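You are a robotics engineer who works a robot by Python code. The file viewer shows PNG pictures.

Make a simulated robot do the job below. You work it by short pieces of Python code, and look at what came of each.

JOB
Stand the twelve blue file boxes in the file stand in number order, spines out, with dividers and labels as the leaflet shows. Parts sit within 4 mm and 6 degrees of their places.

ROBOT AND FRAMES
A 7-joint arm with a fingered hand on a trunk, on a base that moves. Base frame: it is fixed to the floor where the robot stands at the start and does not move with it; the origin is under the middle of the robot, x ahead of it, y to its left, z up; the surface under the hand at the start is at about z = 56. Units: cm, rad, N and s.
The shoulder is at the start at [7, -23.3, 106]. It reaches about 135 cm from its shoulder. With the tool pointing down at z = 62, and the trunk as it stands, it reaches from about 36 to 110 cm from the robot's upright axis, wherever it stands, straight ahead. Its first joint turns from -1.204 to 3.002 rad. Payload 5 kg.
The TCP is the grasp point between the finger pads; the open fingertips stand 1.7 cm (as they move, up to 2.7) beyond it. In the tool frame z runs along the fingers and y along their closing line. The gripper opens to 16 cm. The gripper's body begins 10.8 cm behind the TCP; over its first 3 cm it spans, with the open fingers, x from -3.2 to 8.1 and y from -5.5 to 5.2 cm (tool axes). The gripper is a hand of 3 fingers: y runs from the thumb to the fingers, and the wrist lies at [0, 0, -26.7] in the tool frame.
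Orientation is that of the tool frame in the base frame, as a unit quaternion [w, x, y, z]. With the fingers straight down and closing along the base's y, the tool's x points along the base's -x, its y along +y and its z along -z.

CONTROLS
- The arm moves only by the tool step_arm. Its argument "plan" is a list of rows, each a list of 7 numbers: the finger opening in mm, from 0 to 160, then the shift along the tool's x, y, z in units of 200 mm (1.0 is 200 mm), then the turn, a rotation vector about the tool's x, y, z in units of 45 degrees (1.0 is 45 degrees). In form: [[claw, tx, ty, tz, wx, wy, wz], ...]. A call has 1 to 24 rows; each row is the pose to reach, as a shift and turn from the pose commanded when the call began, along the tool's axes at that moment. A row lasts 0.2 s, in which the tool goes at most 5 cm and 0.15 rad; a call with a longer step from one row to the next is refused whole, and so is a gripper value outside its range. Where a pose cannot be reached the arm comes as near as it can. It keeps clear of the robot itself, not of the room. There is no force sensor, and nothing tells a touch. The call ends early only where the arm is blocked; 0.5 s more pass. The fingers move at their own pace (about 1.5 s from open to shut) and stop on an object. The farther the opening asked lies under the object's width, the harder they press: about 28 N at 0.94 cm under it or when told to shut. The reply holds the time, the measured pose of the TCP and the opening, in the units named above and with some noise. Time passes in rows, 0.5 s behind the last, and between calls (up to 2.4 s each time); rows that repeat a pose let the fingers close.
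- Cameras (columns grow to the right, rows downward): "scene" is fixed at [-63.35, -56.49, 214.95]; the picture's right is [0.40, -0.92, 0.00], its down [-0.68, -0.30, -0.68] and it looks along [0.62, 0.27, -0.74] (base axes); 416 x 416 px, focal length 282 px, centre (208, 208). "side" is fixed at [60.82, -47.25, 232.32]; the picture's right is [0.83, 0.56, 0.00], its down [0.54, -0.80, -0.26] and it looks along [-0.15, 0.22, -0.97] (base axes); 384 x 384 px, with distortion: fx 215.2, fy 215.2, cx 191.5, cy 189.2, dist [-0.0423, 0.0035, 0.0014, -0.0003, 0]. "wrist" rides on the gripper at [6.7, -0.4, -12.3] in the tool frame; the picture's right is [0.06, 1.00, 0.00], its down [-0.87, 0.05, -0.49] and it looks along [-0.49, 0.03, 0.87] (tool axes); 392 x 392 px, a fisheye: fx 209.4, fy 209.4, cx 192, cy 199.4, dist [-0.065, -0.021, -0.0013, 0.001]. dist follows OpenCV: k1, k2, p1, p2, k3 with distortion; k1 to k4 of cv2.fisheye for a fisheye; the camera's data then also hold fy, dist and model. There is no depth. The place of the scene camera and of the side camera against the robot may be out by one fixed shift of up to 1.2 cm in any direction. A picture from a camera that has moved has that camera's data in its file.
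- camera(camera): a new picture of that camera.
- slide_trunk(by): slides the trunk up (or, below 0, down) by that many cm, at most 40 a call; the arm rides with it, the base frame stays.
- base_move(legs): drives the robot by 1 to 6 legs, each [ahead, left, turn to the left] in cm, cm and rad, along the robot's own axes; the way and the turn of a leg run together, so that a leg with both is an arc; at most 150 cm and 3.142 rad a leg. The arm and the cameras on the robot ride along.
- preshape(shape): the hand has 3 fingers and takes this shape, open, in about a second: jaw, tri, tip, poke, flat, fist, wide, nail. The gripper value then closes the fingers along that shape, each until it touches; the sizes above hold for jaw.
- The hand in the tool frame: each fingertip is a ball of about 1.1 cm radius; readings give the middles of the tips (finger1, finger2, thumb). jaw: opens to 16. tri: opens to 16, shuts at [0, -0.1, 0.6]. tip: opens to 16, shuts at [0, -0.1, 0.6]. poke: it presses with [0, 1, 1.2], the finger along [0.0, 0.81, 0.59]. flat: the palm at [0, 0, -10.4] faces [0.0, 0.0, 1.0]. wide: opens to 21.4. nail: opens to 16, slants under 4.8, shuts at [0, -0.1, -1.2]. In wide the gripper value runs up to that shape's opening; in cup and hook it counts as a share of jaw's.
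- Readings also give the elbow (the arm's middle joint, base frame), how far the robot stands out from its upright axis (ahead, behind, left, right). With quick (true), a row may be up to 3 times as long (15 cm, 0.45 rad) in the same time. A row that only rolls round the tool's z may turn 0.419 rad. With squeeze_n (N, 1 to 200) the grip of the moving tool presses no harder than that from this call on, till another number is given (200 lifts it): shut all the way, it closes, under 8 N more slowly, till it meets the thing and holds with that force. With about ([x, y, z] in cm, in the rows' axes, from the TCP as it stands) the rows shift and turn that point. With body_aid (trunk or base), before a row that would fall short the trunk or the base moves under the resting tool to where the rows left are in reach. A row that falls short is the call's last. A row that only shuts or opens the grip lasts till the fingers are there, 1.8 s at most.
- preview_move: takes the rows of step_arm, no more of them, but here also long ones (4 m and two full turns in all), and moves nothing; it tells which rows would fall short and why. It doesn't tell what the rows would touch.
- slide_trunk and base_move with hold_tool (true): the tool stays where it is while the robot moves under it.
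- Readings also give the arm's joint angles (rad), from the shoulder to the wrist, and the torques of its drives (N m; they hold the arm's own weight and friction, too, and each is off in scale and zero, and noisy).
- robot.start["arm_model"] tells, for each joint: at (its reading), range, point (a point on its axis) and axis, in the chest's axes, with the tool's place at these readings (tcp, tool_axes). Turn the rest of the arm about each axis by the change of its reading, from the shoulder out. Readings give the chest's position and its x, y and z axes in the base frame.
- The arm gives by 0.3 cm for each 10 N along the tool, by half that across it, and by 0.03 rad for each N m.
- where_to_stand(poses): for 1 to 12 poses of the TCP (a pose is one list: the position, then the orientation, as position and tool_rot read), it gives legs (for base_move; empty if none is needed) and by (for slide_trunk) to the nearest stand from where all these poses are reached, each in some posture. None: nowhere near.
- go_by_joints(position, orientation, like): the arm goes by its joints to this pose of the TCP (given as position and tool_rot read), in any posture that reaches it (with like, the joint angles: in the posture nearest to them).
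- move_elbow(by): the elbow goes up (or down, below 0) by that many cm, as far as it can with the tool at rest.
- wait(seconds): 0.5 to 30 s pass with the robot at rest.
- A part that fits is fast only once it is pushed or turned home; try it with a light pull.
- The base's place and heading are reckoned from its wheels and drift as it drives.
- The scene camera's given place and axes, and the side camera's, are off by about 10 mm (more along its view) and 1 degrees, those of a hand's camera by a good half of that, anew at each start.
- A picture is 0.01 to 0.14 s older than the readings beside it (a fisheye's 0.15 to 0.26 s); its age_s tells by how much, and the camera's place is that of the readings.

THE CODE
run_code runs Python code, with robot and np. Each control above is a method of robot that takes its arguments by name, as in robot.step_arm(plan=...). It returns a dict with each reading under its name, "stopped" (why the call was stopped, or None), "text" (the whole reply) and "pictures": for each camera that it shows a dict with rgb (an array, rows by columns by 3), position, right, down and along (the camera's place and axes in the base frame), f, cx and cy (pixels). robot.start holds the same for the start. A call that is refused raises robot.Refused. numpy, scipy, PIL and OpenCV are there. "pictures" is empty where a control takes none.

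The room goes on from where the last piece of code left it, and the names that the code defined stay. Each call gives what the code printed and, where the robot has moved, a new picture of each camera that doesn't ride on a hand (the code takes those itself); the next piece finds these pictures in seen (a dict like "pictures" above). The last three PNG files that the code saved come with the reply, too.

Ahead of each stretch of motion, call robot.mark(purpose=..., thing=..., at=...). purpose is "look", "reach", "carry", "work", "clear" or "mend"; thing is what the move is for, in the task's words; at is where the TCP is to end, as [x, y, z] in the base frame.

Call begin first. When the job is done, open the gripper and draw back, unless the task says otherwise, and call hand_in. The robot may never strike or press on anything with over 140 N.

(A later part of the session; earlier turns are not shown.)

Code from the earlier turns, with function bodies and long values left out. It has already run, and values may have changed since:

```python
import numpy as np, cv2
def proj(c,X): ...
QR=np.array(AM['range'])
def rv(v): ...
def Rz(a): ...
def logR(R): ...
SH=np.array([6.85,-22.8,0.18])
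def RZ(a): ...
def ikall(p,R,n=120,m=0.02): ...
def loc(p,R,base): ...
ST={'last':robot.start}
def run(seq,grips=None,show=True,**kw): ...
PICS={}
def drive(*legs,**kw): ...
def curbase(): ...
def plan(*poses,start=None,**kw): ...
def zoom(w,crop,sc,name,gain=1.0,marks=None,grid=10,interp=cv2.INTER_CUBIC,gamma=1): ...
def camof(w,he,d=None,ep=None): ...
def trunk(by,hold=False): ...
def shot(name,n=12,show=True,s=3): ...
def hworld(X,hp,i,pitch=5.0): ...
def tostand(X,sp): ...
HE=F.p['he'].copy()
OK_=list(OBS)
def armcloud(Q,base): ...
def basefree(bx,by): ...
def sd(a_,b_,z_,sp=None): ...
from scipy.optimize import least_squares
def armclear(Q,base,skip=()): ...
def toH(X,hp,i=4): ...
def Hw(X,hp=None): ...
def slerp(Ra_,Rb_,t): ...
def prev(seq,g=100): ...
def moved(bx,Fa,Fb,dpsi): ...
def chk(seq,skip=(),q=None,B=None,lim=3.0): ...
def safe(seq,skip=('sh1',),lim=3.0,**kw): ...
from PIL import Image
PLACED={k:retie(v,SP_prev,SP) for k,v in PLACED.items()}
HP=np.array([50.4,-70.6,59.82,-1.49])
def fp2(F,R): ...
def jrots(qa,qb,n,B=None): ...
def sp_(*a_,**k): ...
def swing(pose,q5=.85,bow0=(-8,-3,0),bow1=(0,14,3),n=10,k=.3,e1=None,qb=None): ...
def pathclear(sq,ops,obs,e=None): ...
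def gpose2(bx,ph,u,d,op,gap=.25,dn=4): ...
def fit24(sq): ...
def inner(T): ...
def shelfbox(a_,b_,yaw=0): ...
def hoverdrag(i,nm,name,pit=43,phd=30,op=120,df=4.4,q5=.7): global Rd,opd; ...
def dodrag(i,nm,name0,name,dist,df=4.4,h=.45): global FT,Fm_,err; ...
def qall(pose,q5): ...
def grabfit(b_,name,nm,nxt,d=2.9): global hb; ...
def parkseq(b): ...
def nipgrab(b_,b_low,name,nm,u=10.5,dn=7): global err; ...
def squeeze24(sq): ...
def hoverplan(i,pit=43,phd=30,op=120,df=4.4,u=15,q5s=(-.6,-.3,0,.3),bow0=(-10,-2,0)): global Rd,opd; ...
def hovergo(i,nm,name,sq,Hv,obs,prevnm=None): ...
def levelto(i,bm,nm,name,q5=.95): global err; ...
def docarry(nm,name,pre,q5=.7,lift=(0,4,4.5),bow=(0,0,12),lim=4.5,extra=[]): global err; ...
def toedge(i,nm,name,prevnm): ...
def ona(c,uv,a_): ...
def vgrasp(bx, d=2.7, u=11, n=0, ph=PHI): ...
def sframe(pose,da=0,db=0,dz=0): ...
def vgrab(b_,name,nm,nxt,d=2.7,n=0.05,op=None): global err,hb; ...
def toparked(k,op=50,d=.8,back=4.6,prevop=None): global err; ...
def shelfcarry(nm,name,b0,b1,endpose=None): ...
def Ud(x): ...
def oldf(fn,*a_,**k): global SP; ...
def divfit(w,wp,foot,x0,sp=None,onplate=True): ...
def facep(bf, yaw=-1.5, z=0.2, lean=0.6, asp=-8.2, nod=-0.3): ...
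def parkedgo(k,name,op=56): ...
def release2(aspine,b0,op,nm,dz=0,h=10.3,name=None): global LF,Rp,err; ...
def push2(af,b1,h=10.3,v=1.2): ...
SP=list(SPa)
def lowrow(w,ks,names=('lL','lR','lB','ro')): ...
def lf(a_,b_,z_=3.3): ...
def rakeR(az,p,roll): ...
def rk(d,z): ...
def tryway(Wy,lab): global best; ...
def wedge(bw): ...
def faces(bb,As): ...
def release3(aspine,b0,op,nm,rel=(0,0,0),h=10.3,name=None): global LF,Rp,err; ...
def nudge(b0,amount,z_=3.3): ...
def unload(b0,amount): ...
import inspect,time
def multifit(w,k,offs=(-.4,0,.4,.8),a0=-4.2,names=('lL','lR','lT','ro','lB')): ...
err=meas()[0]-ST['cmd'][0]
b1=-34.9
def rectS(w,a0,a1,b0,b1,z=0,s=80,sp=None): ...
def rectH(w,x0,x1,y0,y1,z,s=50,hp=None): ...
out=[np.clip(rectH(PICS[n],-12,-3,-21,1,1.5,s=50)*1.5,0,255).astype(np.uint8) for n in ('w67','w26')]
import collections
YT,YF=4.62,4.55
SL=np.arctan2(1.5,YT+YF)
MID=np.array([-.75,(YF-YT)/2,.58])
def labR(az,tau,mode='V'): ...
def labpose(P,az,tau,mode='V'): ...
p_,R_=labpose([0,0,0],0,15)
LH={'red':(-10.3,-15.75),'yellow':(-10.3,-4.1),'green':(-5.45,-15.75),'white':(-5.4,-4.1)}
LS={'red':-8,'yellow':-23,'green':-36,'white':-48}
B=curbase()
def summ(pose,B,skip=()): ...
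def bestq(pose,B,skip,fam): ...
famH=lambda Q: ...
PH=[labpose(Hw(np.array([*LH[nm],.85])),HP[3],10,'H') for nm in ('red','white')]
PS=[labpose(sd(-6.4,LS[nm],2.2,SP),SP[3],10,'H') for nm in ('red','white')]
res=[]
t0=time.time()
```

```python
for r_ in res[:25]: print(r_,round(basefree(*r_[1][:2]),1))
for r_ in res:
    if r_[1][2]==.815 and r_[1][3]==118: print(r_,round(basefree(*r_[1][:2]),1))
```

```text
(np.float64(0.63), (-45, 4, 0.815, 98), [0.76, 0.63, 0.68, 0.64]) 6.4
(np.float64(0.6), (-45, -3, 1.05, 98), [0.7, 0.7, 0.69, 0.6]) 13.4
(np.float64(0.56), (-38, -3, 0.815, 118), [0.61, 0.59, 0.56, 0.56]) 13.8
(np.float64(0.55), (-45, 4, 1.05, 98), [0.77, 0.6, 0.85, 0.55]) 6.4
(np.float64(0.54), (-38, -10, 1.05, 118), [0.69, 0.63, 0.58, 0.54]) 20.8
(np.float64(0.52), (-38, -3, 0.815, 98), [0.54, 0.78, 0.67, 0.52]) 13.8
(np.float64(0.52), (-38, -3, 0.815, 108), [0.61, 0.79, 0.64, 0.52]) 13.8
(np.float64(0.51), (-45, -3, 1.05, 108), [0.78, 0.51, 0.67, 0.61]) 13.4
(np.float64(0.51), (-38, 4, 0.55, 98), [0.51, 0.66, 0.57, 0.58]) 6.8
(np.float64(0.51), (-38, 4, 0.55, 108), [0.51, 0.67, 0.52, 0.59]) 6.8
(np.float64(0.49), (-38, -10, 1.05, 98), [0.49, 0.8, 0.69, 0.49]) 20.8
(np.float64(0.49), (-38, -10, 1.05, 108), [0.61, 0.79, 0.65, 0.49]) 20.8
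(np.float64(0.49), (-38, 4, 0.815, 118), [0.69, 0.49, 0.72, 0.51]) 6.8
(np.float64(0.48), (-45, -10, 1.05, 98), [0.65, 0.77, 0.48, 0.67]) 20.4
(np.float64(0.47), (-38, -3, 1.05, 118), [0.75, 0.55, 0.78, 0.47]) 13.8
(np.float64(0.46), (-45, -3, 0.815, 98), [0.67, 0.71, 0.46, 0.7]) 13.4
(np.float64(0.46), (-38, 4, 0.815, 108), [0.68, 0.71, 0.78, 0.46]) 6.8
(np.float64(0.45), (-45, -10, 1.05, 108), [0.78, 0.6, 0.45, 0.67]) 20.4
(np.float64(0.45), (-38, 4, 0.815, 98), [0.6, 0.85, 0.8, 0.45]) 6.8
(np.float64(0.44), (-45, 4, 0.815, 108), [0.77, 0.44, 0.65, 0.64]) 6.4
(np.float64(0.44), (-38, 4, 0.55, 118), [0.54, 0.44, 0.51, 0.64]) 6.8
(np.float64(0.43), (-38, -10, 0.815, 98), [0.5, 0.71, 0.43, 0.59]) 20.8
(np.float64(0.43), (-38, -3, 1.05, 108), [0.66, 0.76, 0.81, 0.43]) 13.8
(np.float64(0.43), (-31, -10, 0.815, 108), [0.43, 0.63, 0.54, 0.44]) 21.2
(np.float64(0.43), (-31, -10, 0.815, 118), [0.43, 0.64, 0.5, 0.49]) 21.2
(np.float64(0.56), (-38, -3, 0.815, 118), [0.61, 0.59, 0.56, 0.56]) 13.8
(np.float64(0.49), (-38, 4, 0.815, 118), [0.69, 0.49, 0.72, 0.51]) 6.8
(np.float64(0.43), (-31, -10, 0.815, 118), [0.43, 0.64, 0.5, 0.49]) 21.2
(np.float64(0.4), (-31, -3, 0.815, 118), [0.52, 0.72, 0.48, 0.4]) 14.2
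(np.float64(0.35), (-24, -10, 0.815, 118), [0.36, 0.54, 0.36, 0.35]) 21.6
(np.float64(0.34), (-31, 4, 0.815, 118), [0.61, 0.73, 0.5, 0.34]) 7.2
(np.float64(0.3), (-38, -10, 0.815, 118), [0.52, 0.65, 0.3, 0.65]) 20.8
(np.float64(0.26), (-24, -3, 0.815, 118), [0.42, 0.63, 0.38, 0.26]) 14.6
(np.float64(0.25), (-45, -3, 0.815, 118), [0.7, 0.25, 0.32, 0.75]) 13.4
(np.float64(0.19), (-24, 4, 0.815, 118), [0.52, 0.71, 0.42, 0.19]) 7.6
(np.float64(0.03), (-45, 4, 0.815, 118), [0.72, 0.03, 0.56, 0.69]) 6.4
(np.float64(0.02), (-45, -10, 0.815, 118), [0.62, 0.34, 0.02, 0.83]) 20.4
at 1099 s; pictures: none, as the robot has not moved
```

```python
PH=[labpose(Hw(np.array([*LH[nm],.85])),HP[3],10,'H') for nm in LH]; PS=[labpose(sd(-6.4,LS[nm],2.2,SP),SP[3],10,'H') for nm in LH]
for Bb in [(-48.7,4.1,.815,z) for z in (84,90,96,102)]+[(-41,-1,.815,112),(-40,-1.5,.815,118)]:
    print(Bb)
    for p_ in PH: s,q=bestq(p_,Bb,('stack','trolley'),famH); print('   H',round(s,2),None if q is None else q.round(2).tolist(),None if q is None else armcloud(q[None],Bb)[0][0,3].round())
    for p_ in (PS[0],PS[3]): s,q=bestq(p_,Bb,('sh1',),famH); print('   S',round(s,2),None if q is None else q.round(2).tolist(),None if q is None else armcloud(q[None],Bb)[0][0,3].round())
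print(SH)
for n in ['w12','w17','w24','w26','w67','w161']: r_=PICS[n]['read']; print(n,r_['joint angles'],r_['robot x, y, heading'],r_['chest position'])
```

```text
(-48.7, 4.1, 0.815, 84)
   H 0.74 [1.03, 0.43, 1.41, 1.42, 0.69, 0.24, 0.45] [22.  6. 59.]
   H 0.72 [1.46, 0.56, 1.85, 1.1, -0.03, 0.61, -0.05] [28.  4. 78.]
   H 0.8 [1.05, 0.5, 1.46, 1.37, 0.63, 0.24, 0.43] [23.  3. 61.]
   H 0.64 [1.44, 0.65, 1.86, 1.03, -0.03, 0.61, -0.06] [28. -1. 78.]
   S 0.5 [1.45, 0.53, -0.9, 0.89, 0.09, -1.08, 2.31] [26. 12. 81.]
   S 0.79 [1.06, 0.42, 0.36, 1.37, 0.39, -1.03, 0.98] [22. 10. 62.]
(-48.7, 4.1, 0.815, 90)
   H 0.78 [1.0, 0.41, 1.5, 1.38, 0.63, 0.28, 0.5] [21.  6. 64.]
   H 0.66 [1.35, 0.57, 1.87, 1.05, 0.03, 0.64, 0.06] [27.  2. 79.]
   H 0.84 [0.97, 0.49, 1.51, 1.32, 0.63, 0.26, 0.52] [22.  2. 64.]
   H 0.59 [1.33, 0.65, 1.88, 0.97, 0.03, 0.63, 0.05] [28. -2. 79.]
   S 0.54 [1.36, 0.52, -0.86, 0.92, 0.21, -1.06, 2.23] [25. 12. 82.]
   S 0.76 [0.97, 0.41, 0.4, 1.4, 0.33, -0.98, 1.05] [20.  9. 64.]
(-48.7, 4.1, 0.815, 96)
   H 0.81 [1.11, 0.41, 1.73, 1.35, 0.33, 0.39, 0.38] [22.  8. 74.]
   H 0.59 [1.25, 0.58, 1.89, 0.97, 0.09, 0.67, 0.18] [26.  1. 81.]
   H 0.88 [1.02, 0.48, 1.67, 1.28, 0.45, 0.35, 0.47] [22.  3. 71.]
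   H 0.5 [1.2, 0.66, 1.87, 0.89, 0.15, 0.66, 0.22] [26. -4. 80.]
   S 0.55 [1.3, 0.53, -0.86, 0.93, 0.27, -1.03, 2.22] [25. 11. 85.]
   S 0.74 [0.87, 0.41, 0.41, 1.42, 0.27, -0.94, 1.14] [18.  7. 66.]
(-48.7, 4.1, 0.815, 102)
   H 0.81 [1.01, 0.41, 1.74, 1.27, 0.39, 0.42, 0.5] [20.  6. 75.]
   H 0.49 [1.13, 0.6, 1.87, 0.87, 0.21, 0.71, 0.35] [25. -1. 82.]
   H 0.82 [0.98, 0.49, 1.75, 1.21, 0.39, 0.4, 0.51] [21.  2. 75.]
   H 0.39 [1.09, 0.68, 1.89, 0.78, 0.21, 0.71, 0.35] [25. -7. 82.]
   S 0.54 [1.23, 0.52, -0.87, 0.93, 0.33, -0.99, 2.22] [24. 11. 88.]
   S 0.74 [0.77, 0.45, 0.37, 1.42, 0.21, -0.89, 1.31] [17.  3. 69.]
(-41, -1, 0.815, 112)
   H 0.67 [0.96, 0.27, 1.88, 1.39, 0.27, 0.41, 0.55] [23.  7. 81.]
   H 0.66 [1.01, 0.42, 1.88, 1.04, 0.27, 0.64, 0.52] [28.  0. 85.]
   H 0.72 [0.87, 0.32, 1.81, 1.33, 0.39, 0.37, 0.64] [23.  2. 78.]
   H 0.59 [0.97, 0.5, 1.89, 0.98, 0.27, 0.62, 0.52] [29. -4. 84.]
   S 0.59 [1.1, 0.42, -0.85, 0.98, 0.63, -0.98, 2.01] [28.  9. 91.]
   S 0.59 [0.51, 0.61, 0.06, 1.57, 0.33, -0.92, 1.69] [ 22. -15.  74.]
(-40, -1.5, 0.815, 118)
   H 0.65 [0.87, 0.25, 1.87, 1.31, 0.33, 0.45, 0.67] [22.  5. 83.]
   H 0.56 [0.92, 0.43, 1.89, 0.95, 0.33, 0.68, 0.64] [27. -2. 87.]
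   H 0.71 [0.81, 0.31, 1.84, 1.25, 0.39, 0.41, 0.73] [22.  1. 81.]
   H 0.49 [0.88, 0.5, 1.9, 0.88, 0.33, 0.67, 0.65] [28. -7. 87.]
   S 0.56 [1.04, 0.38, -0.83, 0.94, 0.69, -0.91, 1.99] [27. 10. 93.]
   S 0.6 [0.56, 0.23, 0.42, 1.56, 0.33, -0.74, 1.19] [14.  1. 74.]
[  6.85 -22.8    0.18]
w12 [0.632, 0.225, 1.538, 1.117, 0.578, 0.524, 1.166] [-22.59, 4.46, 0.598] [-22.09, 3.91, 127.97]
w17 [0.654, 0.159, 1.513, 1.192, 0.595, 0.524, 1.145] [-22.59, 4.45, 0.598] [-22.09, 3.93, 127.97]
w24 [0.651, 0.11, 1.48, 1.337, 0.59, 0.429, 1.084] [-22.59, 4.45, 0.598] [-22.09, 3.94, 127.97]
w26 [1.157, 0.403, 1.51, 1.571, 1.171, -0.251, 0.314] [-22.59, 4.45, 0.598] [-22.08, 3.91, 127.94]
w67 [0.037, 0.302, 1.464, 1.166, 0.04, -1.466, 2.274] [-10.35, -10.29, 0.727] [-9.25, -10.96, 151.99]
w161 [-0.862, 0.546, 1.004, 1.644, -0.288, -0.487, 0.927] [-48.7, 4.1, 0.815] [-48.38, 3.35, 118.0]
at 1099 s; pictures: none, as the robot has not moved
```

```python
DZ=24; PT=10
pre=labpose(Hw(np.array([LH['red'][0]-5,LH['red'][1],3.3])),HP[3],PT,'H'); preU=(pre[0]+[0,0,DZ],pre[1])
Q=ikall(*loc(*preU,curbase()),n=100,m=.05); Q=Q[famH(Q)&(Q[:,2]>1)]; print(Q[::6].round(2))
qb=Q[np.abs(Q[:,2]-1.5).argmin()]; print(qb)
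u=[lf(-5.2,b1-1.65+.45),lf(-6.4,b1-1.65+.8)]
qa=np.array(ST['last']['joint angles']); J=jrots(qa,qb,10)
for p_,R_ in J: print(p_.round(1),tostand(p_,SP).round(1),R_[:,2].round(2),R_[:,0].round(2))
```

```text
[[1.36 0.37 1.89 1.46 0.01 0.42 0.11]
 [1.27 0.34 1.78 1.46 0.19 0.41 0.22]
 [1.17 0.33 1.67 1.45 0.37 0.39 0.34]
 [1.06 0.33 1.55 1.43 0.55 0.35 0.46]
 [0.95 0.35 1.43 1.41 0.73 0.28 0.57]
 [0.84 0.37 1.3  1.39 0.9  0.2  0.69]
 [0.71 0.42 1.15 1.36 1.08 0.08 0.8 ]]
[1.01 0.34 1.49 1.42 0.64 0.32 0.52]
[81.5 28.5 97.6] [[ -7.4 -34.1   5.6]] [0.94 0.1  0.31] [-0.31 -0.03  0.95]
[ 83.6  19.6 105. ] [[ -6.2 -43.2  13. ]] [ 0.92 -0.05  0.38] [-0.38 -0.01  0.92]
[ 84.4   9.6 110.7] [[ -6.3 -53.2  18.7]] [ 0.89 -0.2   0.42] [-0.42  0.02  0.91]
[ 84.   -0.9 114.4] [[ -7.8 -63.6  22.4]] [ 0.83 -0.36  0.43] [-0.44  0.06  0.9 ]
[ 82.4 -11.6 116. ] [[-10.4 -74.1  24. ]] [ 0.76 -0.51  0.41] [-0.42  0.1   0.9 ]
[ 79.7 -21.9 115.6] [[-14.2 -84.1  23.6]] [ 0.67 -0.65  0.36] [-0.37  0.12  0.92]
[ 76.  -31.5 113.2] [[-18.8 -93.2  21.2]] [ 0.56 -0.78  0.28] [-0.3   0.13  0.95]
[ 71.3 -39.9 108.9] [[ -24.3 -101.1   16.9]] [ 0.45 -0.87  0.19] [-0.2   0.11  0.97]
[ 65.9 -46.7 103. ] [[ -30.3 -107.3   11. ]] [ 0.33 -0.94  0.07] [-0.08  0.05  1.  ]
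[ 59.9 -51.6  95.9] [[ -36.8 -111.6    3.9]] [ 0.21 -0.98 -0.05] [ 0.04 -0.04  1.  ]
[ 53.5 -54.6  88. ] [[ -43.6 -113.9   -4. ]] [ 0.08 -0.98 -0.17] [ 0.17 -0.16  0.97]
at 1099 s; pictures: none, as the robot has not moved
```

```python
def curve(p0,p1,c0,c1,t): return (1-t)**3*p0+3*(1-t)**2*t*(p0+c0)+3*(1-t)*t*t*(p1+c1)+t**3*p1
def swing2(g0,g1,qa,qb,c0,c1,n=10,B=None,kR=1.0):
    J=jrots(qa,qb,n,B); out=[]
    for (p_,R_),t in list(zip(J,np.linspace(0,1,n+1)))[1:]:
        R_=rv(logR(g0[1]@J[0][1].T)*(1-t))@rv(logR(g1[1]@J[-1][1].T)*t)@R_; R_=slerp(slerp(g0[1],g1[1],t),R_,kR)
        out.append((curve(g0[0],g1[0],np.array(c0,float),np.array(c1,float),t),R_))
    return out
for kR in (0,.6,1):
    Wy=swing2(u[-1],preU,qa,qb,(-17,-8,2),(3,22,2),kR=kR); sq=u+plan(*Wy,start=u[-1])
    o=chk(sq,('stack',)); print(len(sq)); print(o['Q'][::4].round(2))
    print(pathclear(sq,list(np.interp(np.arange(len(sq)),[0,5,14],[8,8,84])),list(PLACED.values()),err))
```

```text
{'ok': True, 'q': array([ 0.53,  0.51,  0.94,  1.3 ,  1.32, -0.14,  0.93]), 'm': 0.15, 'cl': (4.4, 'sh1', 0)}
24
[[ 0.64  0.43  0.02  1.1   0.49 -0.03  1.77]
 [ 0.53  0.36  0.04  1.39  0.82 -0.25  1.54]
 [ 0.43  0.32  0.17  1.59  1.1  -0.32  1.27]
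 [ 0.38  0.32  0.34  1.67  1.25 -0.34  1.11]
 [ 0.37  0.34  0.58  1.66  1.29 -0.33  1.  ]
 [ 0.44  0.43  0.82  1.49  1.3  -0.25  0.94]]
hand clear [0.0, 1.2, 3.3, 7.1, 9.9, 12.4, 14.4, 16.2, 17.8, 19.5, 21.8, 24.4, 26.5, 28.8, 31.5, 34.7, 38.0, 41.3, 42.3, 42.1, 41.9, 42.0, 42.1, 42.3]
0.0
{'ok': True, 'q': array([ 0.53,  0.51,  0.94,  1.3 ,  1.32, -0.14,  0.93]), 'm': 0.15, 'cl': (4.4, 'sh1', 0)}
24
[[ 0.64  0.43  0.02  1.1   0.49 -0.03  1.77]
 [ 0.52  0.36  0.05  1.33  0.8  -0.09  1.59]
 [ 0.41  0.32  0.16  1.5   1.07 -0.09  1.43]
 [ 0.35  0.33  0.32  1.59  1.22 -0.12  1.32]
 [ 0.35  0.35  0.55  1.58  1.27 -0.16  1.2 ]
 [ 0.43  0.43  0.8   1.45  1.3  -0.18  1.05]]
hand clear [0.0, 1.2, 3.3, 7.0, 9.9, 12.4, 14.5, 16.2, 17.8, 19.6, 21.8, 24.1, 26.1, 28.5, 31.3, 34.4, 37.9, 40.8, 41.1, 41.0, 41.1, 41.5, 42.0, 42.3]
0.0
{'ok': True, 'q': array([ 0.53,  0.51,  0.94,  1.3 ,  1.32, -0.14,  0.93]), 'm': 0.15, 'cl': (4.4, 'sh1', 0)}
24
[[ 0.64  0.43  0.02  1.1   0.49 -0.03  1.77]
 [ 0.52  0.36  0.05  1.29  0.8   0.02  1.64]
 [ 0.42  0.32  0.15  1.43  1.07  0.07  1.53]
 [ 0.35  0.32  0.33  1.51  1.2   0.05  1.44]
 [ 0.35  0.34  0.56  1.52  1.26 -0.02  1.31]
 [ 0.43  0.43  0.79  1.43  1.3  -0.13  1.11]]
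hand clear [0.0, 1.2, 3.2, 6.9, 10.0, 12.5, 14.5, 16.3, 17.8, 19.6, 21.8, 23.9, 25.9, 28.3, 31.1, 34.3, 37.8, 40.4, 40.2, 40.2, 40.5, 41.2, 41.9, 42.3]
0.0
at 1099 s; pictures: none, as the robot has not moved
```

```python
Wy=swing2(u[-1],preU,qa,qb,(-14,-7,1),(2,22,2),kR=.4); sq=u+plan(*Wy,start=u[-1]); o=safe(sq,skip=('stack','sh1')); print(len(sq))
ops=list(np.interp(np.arange(len(sq)),[0,5,16],[8,8,84])); prev(sq[:24],84)
robot.mark(purpose='reach',thing='red label 01 - 03',at=[float(x) for x in labpose(Hw(np.array([*LH['red'],.8])),HP[3],PT,'H')[0]])
r=run(sq,ops)
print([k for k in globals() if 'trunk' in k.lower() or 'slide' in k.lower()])
w=shot('w304',show=False); c=camof(w,HE)
def labcorners(P,R,L=7.0,T=.4,Hh=3.6): return np.array([[sx*T/2,sy*L/2,z] for z in (0,-Hh) for sx,sy in ((-1,1),(-1,-1),(1,-1),(1,1))])@R.T+P
mk_=[]
for nm in LH:
    C=labcorners(Hw(np.array([*LH[nm],1.5])),RZ(HP[3]),Hh=2.85); mk_.append((proj(c,C),(255,0,255)))
zoom(w,(0,0,392,392),2.5,'z1.png',marks=mk_,gain=1.2,grid=20)
```

```text
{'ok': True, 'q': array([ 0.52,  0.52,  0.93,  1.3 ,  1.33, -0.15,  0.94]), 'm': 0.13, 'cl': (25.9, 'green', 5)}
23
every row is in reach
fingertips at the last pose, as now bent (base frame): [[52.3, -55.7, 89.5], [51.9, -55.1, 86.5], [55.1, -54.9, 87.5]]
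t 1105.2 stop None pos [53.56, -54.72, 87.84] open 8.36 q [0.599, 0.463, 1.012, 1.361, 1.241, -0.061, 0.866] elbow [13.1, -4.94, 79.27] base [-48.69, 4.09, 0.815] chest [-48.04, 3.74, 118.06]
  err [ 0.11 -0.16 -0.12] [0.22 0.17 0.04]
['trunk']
at 1105 s; pictures: scene, side, z1.png
```

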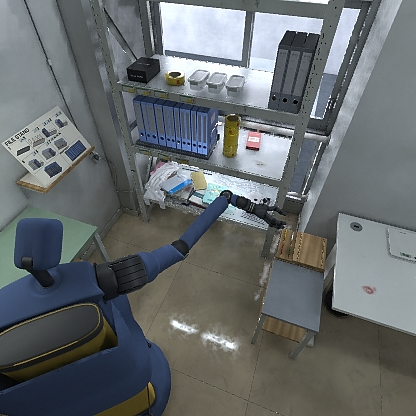

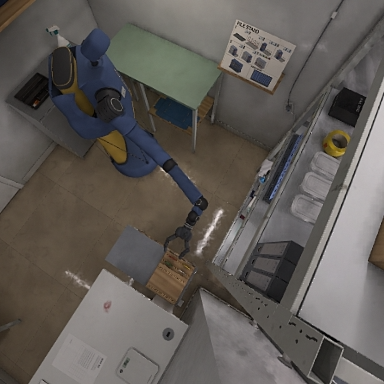

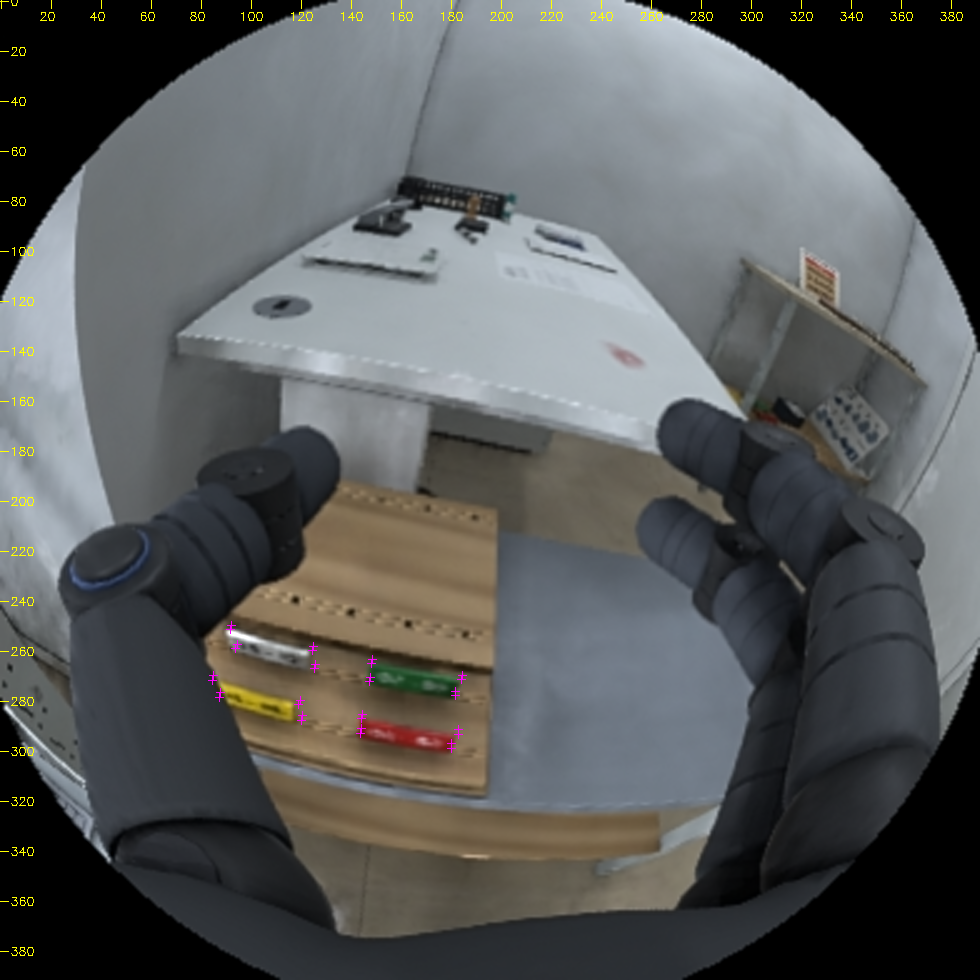

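```python
r=trunk(-DZ)
w=shot('w305',show=False); c=camof(w,HE); mk_=[]
for nm in LH:
    C=labcorners(Hw(np.array([*LH[nm],1.5])),RZ(HP[3]),Hh=2.85); mk_.append((proj(c,C),(255,0,255)))
zoom(w,(0,0,392,392),2.5,'z1.png',marks=mk_,gain=1.2,grid=20); print(r['fingertips'],r['chest axes'])
```

```text
t 1108.7 stop None pos [53.45, -54.68, 63.95] open 8.36 q [0.604, 0.464, 1.016, 1.356, 1.237, -0.058, 0.866] elbow [13.14, -5.2, 55.66] base [-48.7, 4.1, 0.815] chest [-48.17, 3.74, 94.13]
  meas-cmd [-0.   -0.12 -0.01] [0.22 0.17 0.04]
[[1.54, 5.18, 0.64], [-1.53, 5.23, 0.6], [0.04, -5.44, 0.56]] [[0.6878, 0.7259, -0.0031], [-0.7259, 0.6878, 0.0059], [0.0064, -0.0018, 1.0]]
at 1109 s; pictures: scene, side, z1.png
```

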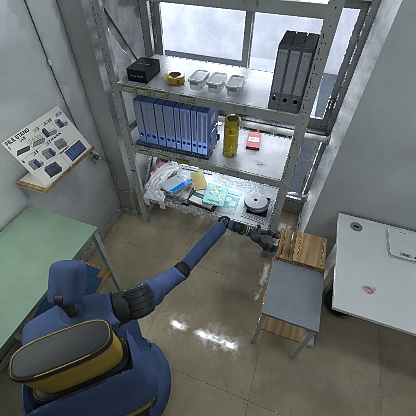

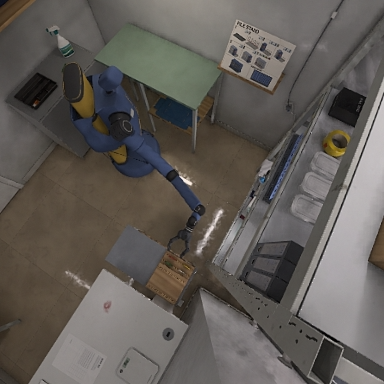

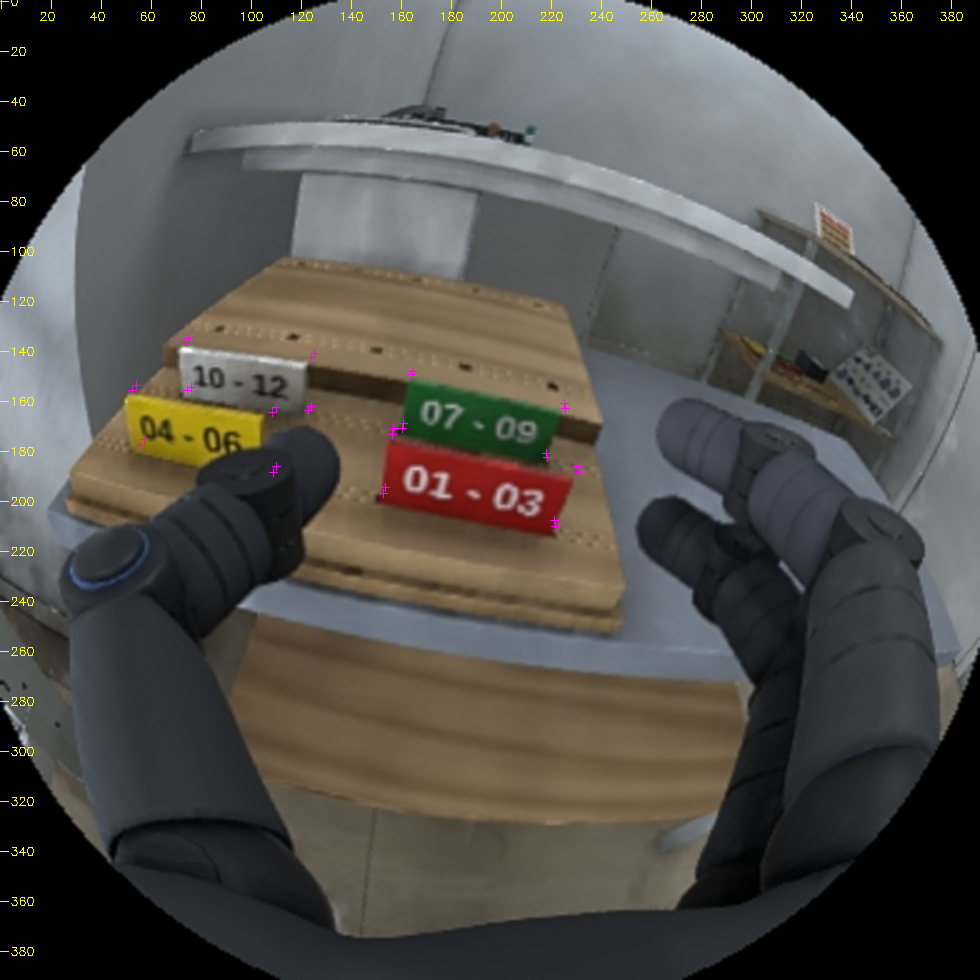

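```python
from scipy.ndimage import map_coordinates, gaussian_filter1d
LL,LT=7.0,.4
def profile_edges(img,U,N,rng,half=1.6):
    # sub-pixel edge along each normal, by the colour step between both sides
    s=np.arange(-rng-2.5,rng+2.51,.25); X=U[:,None]+s[None,:,None]*N[:,None]; Tn=np.c_[-N[:,1],N[:,0]]
    I=sum(np.stack([map_coordinates(img[...,k],[X[...,1]+o*Tn[:,1:2],X[...,0]+o*Tn[:,0:1]],order=1) for k in range(3)],-1) for o in (-1,0,1))/3
    G=gaussian_filter1d(I,2.4,axis=1,order=1)*4; inr=np.abs(s)<=rng
    Gm=np.median(G,0); j=np.argmax(np.linalg.norm(Gm,axis=1)*inr*(1-.3*(s/rng)**2)); d=Gm[j]/np.linalg.norm(Gm[j]); g=G@d
    out=np.zeros(len(U)); ok=np.zeros(len(U),bool); ref=np.linalg.norm(Gm[j])
    for i in range(len(U)):
        k=np.argmax(g[i]*inr); m=(np.abs(s-s[k])<=half); wt=np.clip(g[i]-.3*g[i,k],0,None)*m
        if wt.sum()>0: out[i]=(wt*s).sum()/wt.sum(); ok[i]=(g[i,k]>.4*ref)&(g[i,k]<2.5*ref)&(abs(s[k])<rng)
    return U+out[:,None]*N,ok,ref
def edgefit2(w,model,x0,sig,rngs=(5,3,1.5,1.2),skip=(),quiet=False,c=None):
    c=camof(w,HE) if c is None else c; img=np.asarray(w['rgb'],np.float32); x=np.array(x0,float); x0=np.array(x0,float)
    for rng in rngs:
        E={}
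        for nm,X in model(x).items():
            if nm in skip or (nm=='tf' and rng>2): continue
            U=proj(c,X); Tn=np.gradient(U,axis=0); Tn/=np.linalg.norm(Tn,axis=1)[:,None]; N=np.c_[Tn[:,1],-Tn[:,0]]
            V,ok,ref=profile_edges(img,U,N,rng); E[nm]=(V,N,ok,ref)
        def f(x):
            M=model(x); return np.concatenate([(x-x0)/sig]+[((proj(c,M[nm])-V)*N).sum(1)[ok]/.3 for nm,(V,N,ok,ref) in E.items()])
        o=least_squares(f,x,loss='soft_l1'); x=o.x
    if not quiet:
        M=model(x); print('x',x.round(3).tolist(),'sd',np.sqrt(np.diag(np.linalg.inv(o.jac.T@o.jac))).round(3).tolist())
        print('  ',{nm:(int(ok.sum()),round(float(np.median(((proj(c,M[nm])-V)*N).sum(1)[ok])),2) if ok.any() else None,round(float(ref))) for nm,(V,N,ok,ref) in E.items()})
    return x,E
def labedges(P,R,Hh,L=None,T=None,zs=(.15,.92),ys=(-.93,.93)):
    L=L or LL; T=T or LT; t=np.linspace(ys[0],ys[1],24)*L/2; h=-np.linspace(zs[0],zs[1],10)*Hh; o=np.ones(24); q=np.ones(10)
    M={'tr':np.c_[o*T/2,t,0*o],'tf':np.c_[-o*T/2,t,0*o],'bo':np.c_[-o*T/2,t,-o*Hh],'le':np.c_[-q*T/2,q*L/2,h],'ri':np.c_[-q*T/2,-q*L/2,h]}
    return {k:X@R.T+P for k,X in M.items()}
def labfit(w,P0,R0,Hh,sig=(1,1,1,.05,.03,.05,.3),rngs=(6,3,1.5,1.2),skip=(),quiet=False,**kw):
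    # params: shift (fwd,left,up), rot (roll about fwd, tilt about left, yaw), height
    mk=lambda x:(P0+R0@x[:3],R0@rv(x[3:6]),Hh+x[6])
    x,E=edgefit2(w,lambda x:labedges(*mk(x),**kw),np.zeros(7),np.array(sig),rngs,skip,quiet); return mk(x),E
def labmarks(c,lab,col=(0,255,0)):
    C=labcorners(lab[0],lab[1],LL,LT,lab[2]); Ls=[(0,1),(1,2),(2,3),(3,0),(0,4),(4,5),(5,1)]
    return [(proj(c,np.linspace(C[i],C[j],12)),col,1) for i,j in Ls]
def emarks(E): return [(V[ok],(255,255,0)) for V,N,ok,ref in E.values() if ok.any()]
def labshow(w,lab,E=None,name='z1.png',extra=[],pad=30,sc=None,gain=1.2):
    c=camof(w,HE); U=proj(c,labcorners(lab[0],lab[1],LL,LT,lab[2])); lo=np.maximum(U.min(0)-pad,0).astype(int); hi=np.minimum(U.max(0)+pad,391).astype(int)
    zoom(w,(lo[0],lo[1],hi[0],hi[1]),sc or 1150/(hi[0]-lo[0]),name,marks=labmarks(c,lab)+(emarks(E) if E else [])+extra,gain=gain)
def labstate(lab,az):
    R=Rz(-az)@lab[1]; print('top centre',lab[0].round(2),'yaw %.2f roll(left end up) %.2f tilt(top back) %.2f h %.2f'%(np.degrees(np.arctan2(-R[0,1],R[1,1])),np.degrees(R[2,1]),np.degrees(R[0,2]),lab[2]))
w=PICS['w305']
lab,E=labfit(w,Hw(np.array([*LH['red'],1.15])),RZ(HP[3]),2.85,sig=(1,1,1,.02,.01,.05,.3)); labstate(lab,HP[3]); print(toH(lab[0],HP)); labshow(w,lab,E)
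lg,E=labfit(w,Hw(np.array([*LH['green'],1.15])),RZ(HP[3]),2.85,sig=(1,1,1,.02,.01,.05,.01),skip=('bo',),zs=(.1,.6)); labstate(lg,HP[3]); print(toH(lg[0],HP))
```

```text
x [0.006, 0.078, 0.02, 0.006, 0.183, 0.001, -0.947] sd [0.065, 0.02, 0.048, 0.014, 0.04, 0.024, 0.04]
   {'tr': (21, -0.55, 25), 'tf': (23, 0.22, 16), 'bo': (14, -0.11, 29), 'le': (10, -0.0, 26), 'ri': (10, -0.09, 34)}
top centre [ 53.88 -59.99  60.99] yaw 0.00 roll(left end up) 0.34 tilt(top back) 10.44 h 1.90
[[-10.29 -15.67   1.17]]
x [0.094, 0.107, -0.086, 0.011, 0.286, 0.017, -0.0] sd [0.13, 0.018, 0.07, 0.015, 0.035, 0.042, 0.01]
   {'tr': (24, -0.34, 33), 'tf': (24, 0.19, 27), 'le': (7, 0.03, 9), 'ri': (6, 0.08, 11)}
top centre [ 54.31 -64.91  60.88] yaw 0.86 roll(left end up) 0.77 tilt(top back) 16.19 h 2.85
[[ -5.36 -15.64   1.06]]
at 1109 s; pictures: z1.png
```

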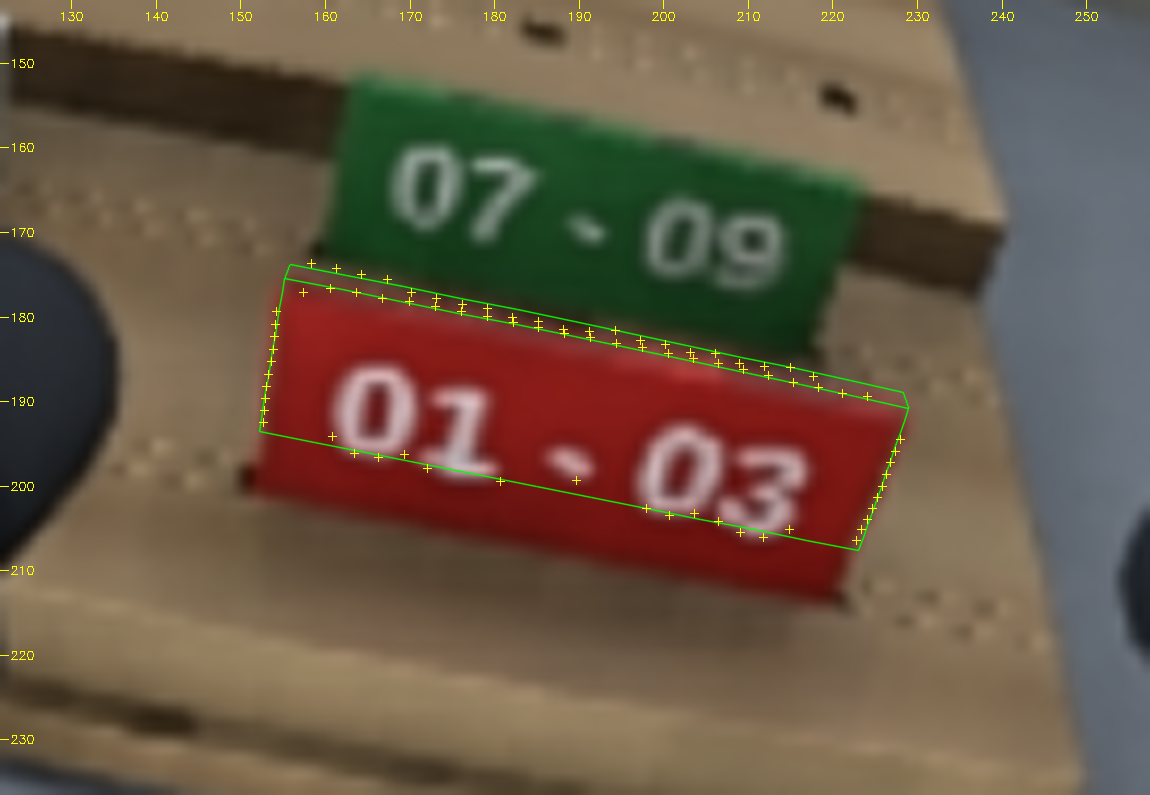

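```python
FEAT={'red':(1,-1,0),'yellow':(.3,.7,-1),'green':(-1,1,0),'white':(-.6,0,1)}
def profile_edges(img,U,N,rng,half=2.0):
    s=np.arange(-rng-3,rng+3.01,.25); X=U[:,None]+s[None,:,None]*N[:,None]; Tn=np.c_[-N[:,1],N[:,0]]
    I=sum(map_coordinates(img,[X[...,1]+o*Tn[:,1:2],X[...,0]+o*Tn[:,0:1]],order=1) for o in (-1,0,1))/3
    g=-gaussian_filter1d(I,2.4,axis=1,order=1)*4; inr=np.abs(s)<=rng; ref=np.median((g*inr).max(1))
    out=np.zeros(len(U)); ok=np.zeros(len(U),bool)
    for i in range(len(U)):
        k=np.argmax(g[i]*inr); m=(np.abs(s-s[k])<=half); wt=np.clip(g[i]-.25*g[i,k],0,None)*m
        if wt.sum()>0 and g[i,k]>1: out[i]=(wt*s).sum()/wt.sum(); ok[i]=(g[i,k]>.45*ref)&(g[i,k]<2.2*ref)&(abs(s[k])<rng)
    return U+out[:,None]*N,ok,ref
def edgefit2(w,model,x0,sig,feat,rngs=(5,3,1.5,1.2),skip=(),quiet=False,c=None):
    c=camof(w,HE) if c is None else c; rgb=np.asarray(w['rgb'],np.float32); x=np.array(x0,float); x0=np.array(x0,float)
    for rng in rngs:
        E={}; M=model(x); ctr=proj(c,np.vstack(list(M.values()))).mean(0)
        for nm,X in M.items():
            if nm in skip: continue
            ft=feat.get(nm,feat.get('*')) if isinstance(feat,dict) else feat; img=rgb@np.array(ft,np.float32)
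            U=proj(c,X); Tn=np.gradient(U,axis=0); Tn/=np.linalg.norm(Tn,axis=1)[:,None]; N=np.c_[Tn[:,1],-Tn[:,0]]
            if (U.mean(0)-ctr)@N.mean(0)<0: N=-N
            V,ok,ref=profile_edges(img,U,N,rng); E[nm]=(V,N,ok,ref)
        def f(x):
            M=model(x); return np.concatenate([(x-x0)/sig]+[((proj(c,M[nm])-V)*N).sum(1)[ok]/.3 for nm,(V,N,ok,ref) in E.items()])
        n0=len(x); rho=lambda z:np.array([np.where(np.arange(len(z))<n0,z,2*(np.sqrt(1+z)-1)),np.where(np.arange(len(z))<n0,1,(1+z)**-.5),np.where(np.arange(len(z))<n0,0,-.5*(1+z)**-1.5)])
        o=least_squares(f,x,loss=rho); x=o.x
    if not quiet:
        M=model(x); print('x',x.round(3).tolist(),'sd',np.sqrt(np.diag(np.linalg.inv(o.jac.T@o.jac))).round(3).tolist())
        print('  ',{nm:(int(ok.sum()),round(float(np.median(((proj(c,M[nm])-V)*N).sum(1)[ok])),2) if ok.any() else None,round(float(ref))) for nm,(V,N,ok,ref) in E.items()})
    return x,E
def labfit(w,P0,R0,Hh,feat,sig=(1,1,1,.05,.03,.05,.3),rngs=(4,2.5,1.5),skip=('tf',),quiet=False,**kw):
    mk=lambda x:(P0+R0@x[:3],R0@rv(x[3:6]),Hh+x[6])
    x,E=edgefit2(w,lambda x:labedges(*mk(x),**kw),np.zeros(7),np.array(sig),FEAT[feat] if isinstance(feat,str) else feat,rngs,skip,quiet); return mk(x),E
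lab,E=labfit(w,Hw(np.array([*LH['red'],1.15])),RZ(HP[3]),2.85,'red',sig=(1,1,1,.02,.02,.05,.3)); labstate(lab,HP[3]); print(toH(lab[0],HP)); labshow(w,lab,E)
lg,E=labfit(w,Hw(np.array([*LH['green'],1.15])),RZ(HP[3]),2.85,'green',sig=(1,1,1,.02,.02,.05,.3)); labstate(lg,HP[3]); print(toH(lg[0],HP))
l4,E=labfit(PICS['w304'],Hw(np.array([*LH['red'],1.15])),RZ(HP[3]),2.85,'red',sig=(1,1,1,.02,.02,.05,.03)); labstate(l4,HP[3]); print(toH(l4[0],HP))
```

```text
x [-0.096, 0.094, -0.072, 0.003, 0.001, -0.002, 0.003] sd [0.046, 0.018, 0.032, 0.009, 0.018, 0.012, 0.038]
   {'tr': (24, -0.06, 21), 'bo': (24, 0.01, 15), 'le': (10, 0.0, 18), 'ri': (10, 0.01, 18)}
top centre [ 53.89 -59.89  60.9 ] yaw -0.11 roll(left end up) 0.16 tilt(top back) 0.04 h 2.85
[[-10.4  -15.66   1.08]]
x [0.027, 0.074, -0.072, 0.006, -0.005, 0.015, 0.3] sd [0.079, 0.022, 0.041, 0.01, 0.019, 0.017, 0.035]
   {'tr': (24, 0.0, 16), 'bo': (24, 0.04, 22), 'le': (9, -0.03, 12), 'ri': (9, 0.04, 11)}
top centre [ 54.27 -64.85  60.9 ] yaw 0.84 roll(left end up) 0.35 tilt(top back) -0.26 h 3.15
[[ -5.42 -15.68   1.08]]
x [0.06, 0.117, -0.681, 0.003, 0.019, -0.013, 0.01] sd [0.068, 0.028, 0.15, 0.015, 0.009, 0.009, 0.029]
   {'tr': (24, -0.02, 20), 'bo': (24, -0.04, 15), 'le': (10, 0.01, 16), 'ri': (10, -0.03, 17)}
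top centre [ 53.93 -60.04  60.29] yaw -0.75 roll(left end up) 0.14 tilt(top back) 1.11 h 2.86
[[-10.24 -15.63   0.47]]
at 1109 s; pictures: z1.png
```

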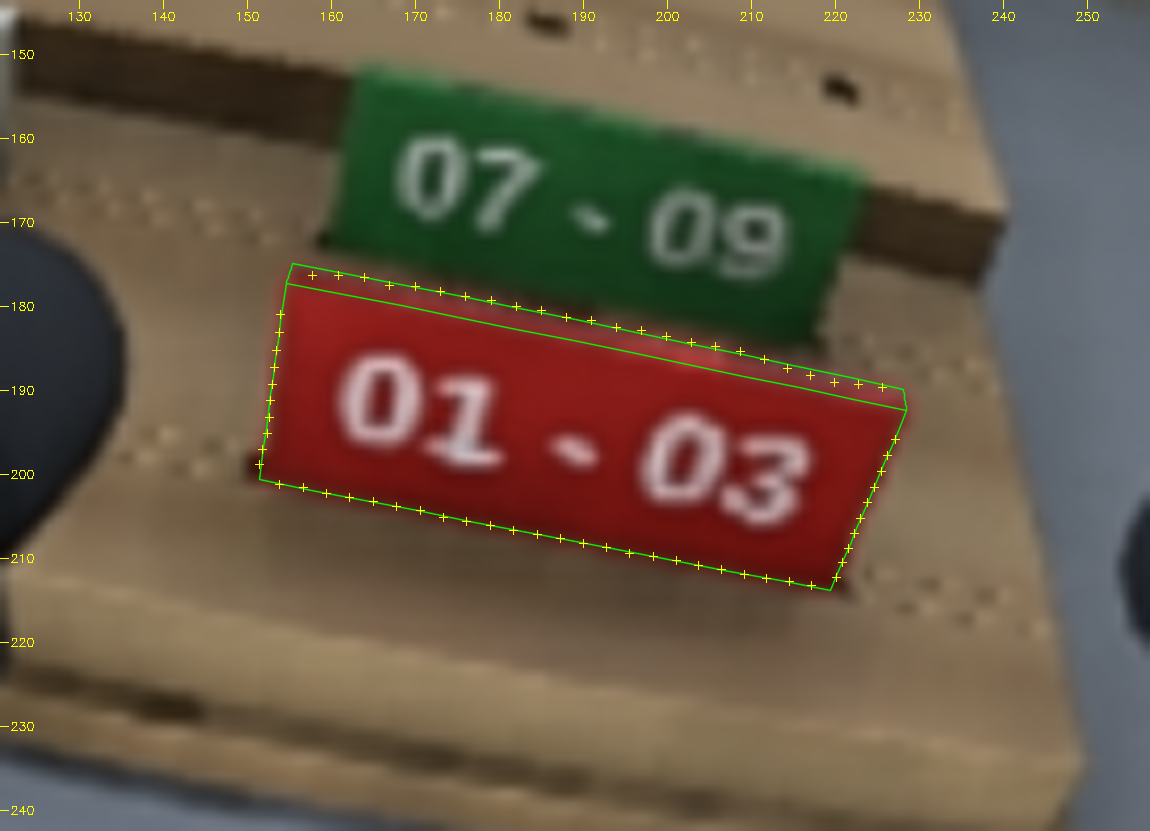

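```python
EB=0.3
_pe=profile_edges
def profile_edges(img,U,N,rng,half=2.0):
    V,ok,ref=_pe(img,U,N,rng,half); return V+EB*N,ok,ref
lab,E=labfit(w,Hw(np.array([*LH['red'],1.15])),RZ(HP[3]),2.85,'red',sig=(1,1,1,.02,.02,.05,.3)); labstate(lab,HP[3]); print(toH(lab[0],HP))
l4,E=labfit(PICS['w304'],Hw(np.array([*LH['red'],1.15])),RZ(HP[3]),2.85,'red',sig=(1,1,1,.02,.02,.05,.03)); print(toH(l4[0],HP))
def ballmarks(w,r_=1.1,tips=None):
    c=camof(w,HE); p,R=w['tp']; out=[]
    for t in (w['read']['fingertips'] if tips is None else tips):
        X=p+R@np.array(t); d=X-np.array(c['position']); D=np.linalg.norm(d); d/=D; e1=np.cross(d,R[:,0]); e1/=np.linalg.norm(e1); e2=np.cross(d,e1); an=np.linspace(0,2*np.pi,40)
        rr=r_*np.sqrt(1-(r_/D)**2); out.append((proj(c,X-d*r_*r_/D+rr*(np.cos(an)[:,None]*e1+np.sin(an)[:,None]*e2)),(0,255,255),1))
    return out
print(w['read']['fingertips'])
a_=zoom(w,(95,160,150,215),10,None,marks=ballmarks(w),gain=1.8); b_=zoom(w,(245,185,300,240),10,None,marks=ballmarks(w),gain=1.8); c_=zoom(w,(250,150,305,205),10,None,marks=ballmarks(w),gain=1.8)
Image.fromarray(np.hstack([a_,b_,c_])).save('z1.png'); print(HE)
```

```text
x [-0.234, 0.109, 0.056, 0.003, 0.001, -0.001, 0.047] sd [0.046, 0.018, 0.031, 0.009, 0.018, 0.011, 0.038]
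   {'tr': (24, -0.09, 21), 'bo': (24, -0.01, 15), 'le': (10, -0.01, 18), 'ri': (10, 0.0, 18)}
top centre [ 53.89 -59.75  61.03] yaw -0.03 roll(left end up) 0.17 tilt(top back) 0.08 h 2.90
[[-10.53 -15.64   1.21]]
x [-0.168, 0.145, -0.046, 0.004, 0.049, -0.012, 0.023] sd [0.067, 0.028, 0.148, 0.015, 0.01, 0.009, 0.029]
   {'tr': (24, -0.06, 20), 'bo': (24, -0.09, 15), 'le': (10, 0.01, 16), 'ri': (10, -0.02, 17)}
[[-10.47 -15.6    1.1 ]]
[[1.54, 5.18, 0.64], [-1.53, 5.23, 0.6], [0.04, -5.44, 0.56]]
[-0.44 -0.49  0.58 -0.01 -0.    0.  ]
at 1109 s; pictures: z1.png
```

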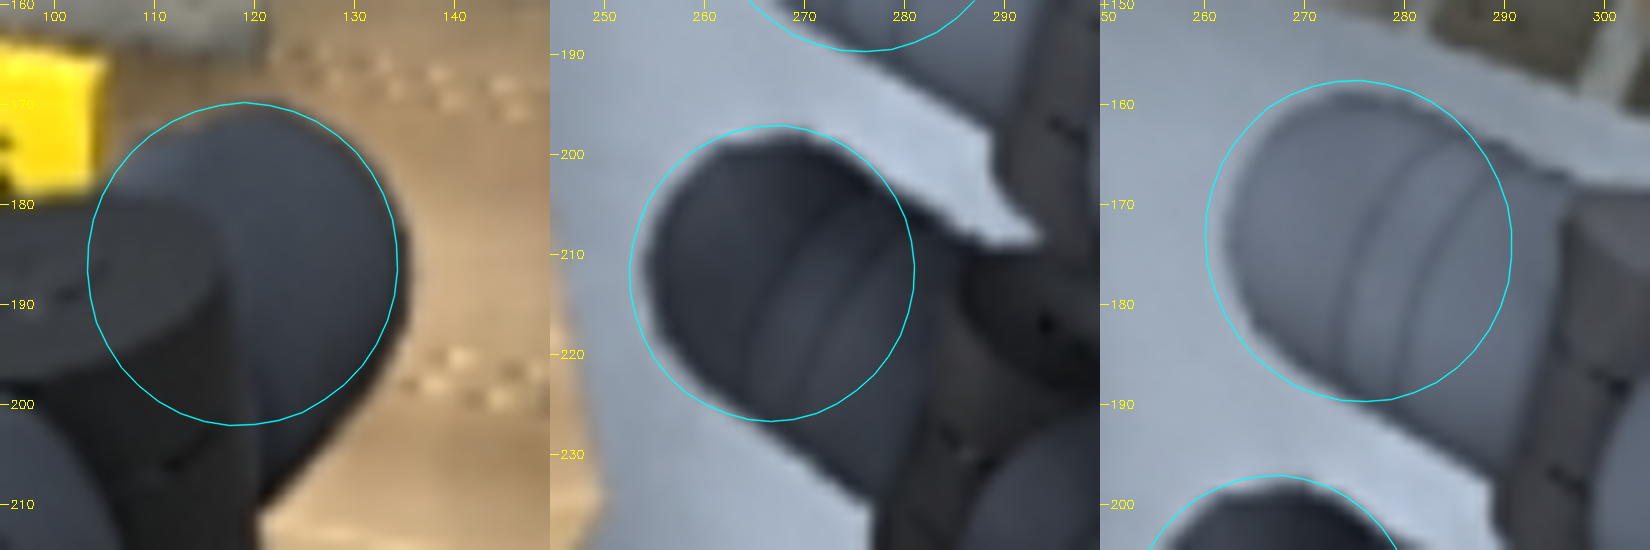

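```python
YT,YF=4.7,4.46; SL=np.arctan2(1.5,YT+YF); MID=np.array([-.76,-.06,.56]); GD=1.0
def labgrasp(lab,az=None):
    az=np.arctan2(-lab[1][0,1],lab[1][1,1]) if az is None else az
    return labpose(lab[0]-GD*lab[1][:,2],az,PT,'H')
def tipsin(lab,w): 
    p,R=w['tp']; return ((np.array(w['read']['fingertips'])@R.T+p-lab[0])@lab[1]).round(2).tolist()
err=PICS['w305']['tp'][0]-ST['cmd'][0]; g=labgrasp(lab,HP[3]); fw=RZ(HP[3])[:,0]
sq=plan((g[0]-err-2*fw+[0,0,.5],g[1]),(g[0]-err,g[1]),v=2); safe(sq,skip=('stack','trolley'))
r=run(sq,list(np.linspace(84,80,len(sq)))); w=shot('w306',show=False)
lab,E=labfit(w,lab[0],lab[1],lab[2],'red',sig=(1,1,1,.01,.02,.03,.1)); labstate(lab,HP[3]); print(toH(lab[0],HP),'tips in label frame',tipsin(lab,w)); labshow(w,lab,E,extra=ballmarks(w),pad=45)
```

```text
{'ok': True, 'q': array([ 0.59,  0.5 ,  1.11,  1.25,  1.14, -0.02,  0.94]), 'm': 0.27, 'cl': (28.2, 'postR', 2)}
t 1109.8 stop None pos [54.0, -59.09, 61.05] open 7.99 q [0.574, 0.499, 1.075, 1.278, 1.18, -0.061, 0.932] elbow [13.69, -7.77, 55.28] base [-48.69, 4.1, 0.817] chest [-48.17, 3.72, 94.12]
  err [0.17 0.14 0.11] [0.22 0.16 0.03]
x [-0.02, 0.014, 0.111, 0.005, -0.005, 0.006, 0.009] sd [0.03, 0.013, 0.02, 0.006, 0.014, 0.007, 0.032]
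   {'tr': (24, 0.01, 16), 'bo': (24, 0.0, 9), 'le': (10, -0.01, 8), 'ri': (10, -0.0, 10)}
top centre [ 53.91 -59.73  61.14] yaw 0.33 roll(left end up) 0.45 tilt(top back) -0.19 h 2.91
[[-10.55 -15.63   1.32]] tips in label frame [[0.34, -4.72, 2.05], [-0.24, -5.17, -0.79], [-0.28, 5.26, -1.14]]
at 1110 s; pictures: scene, side, z1.png
```

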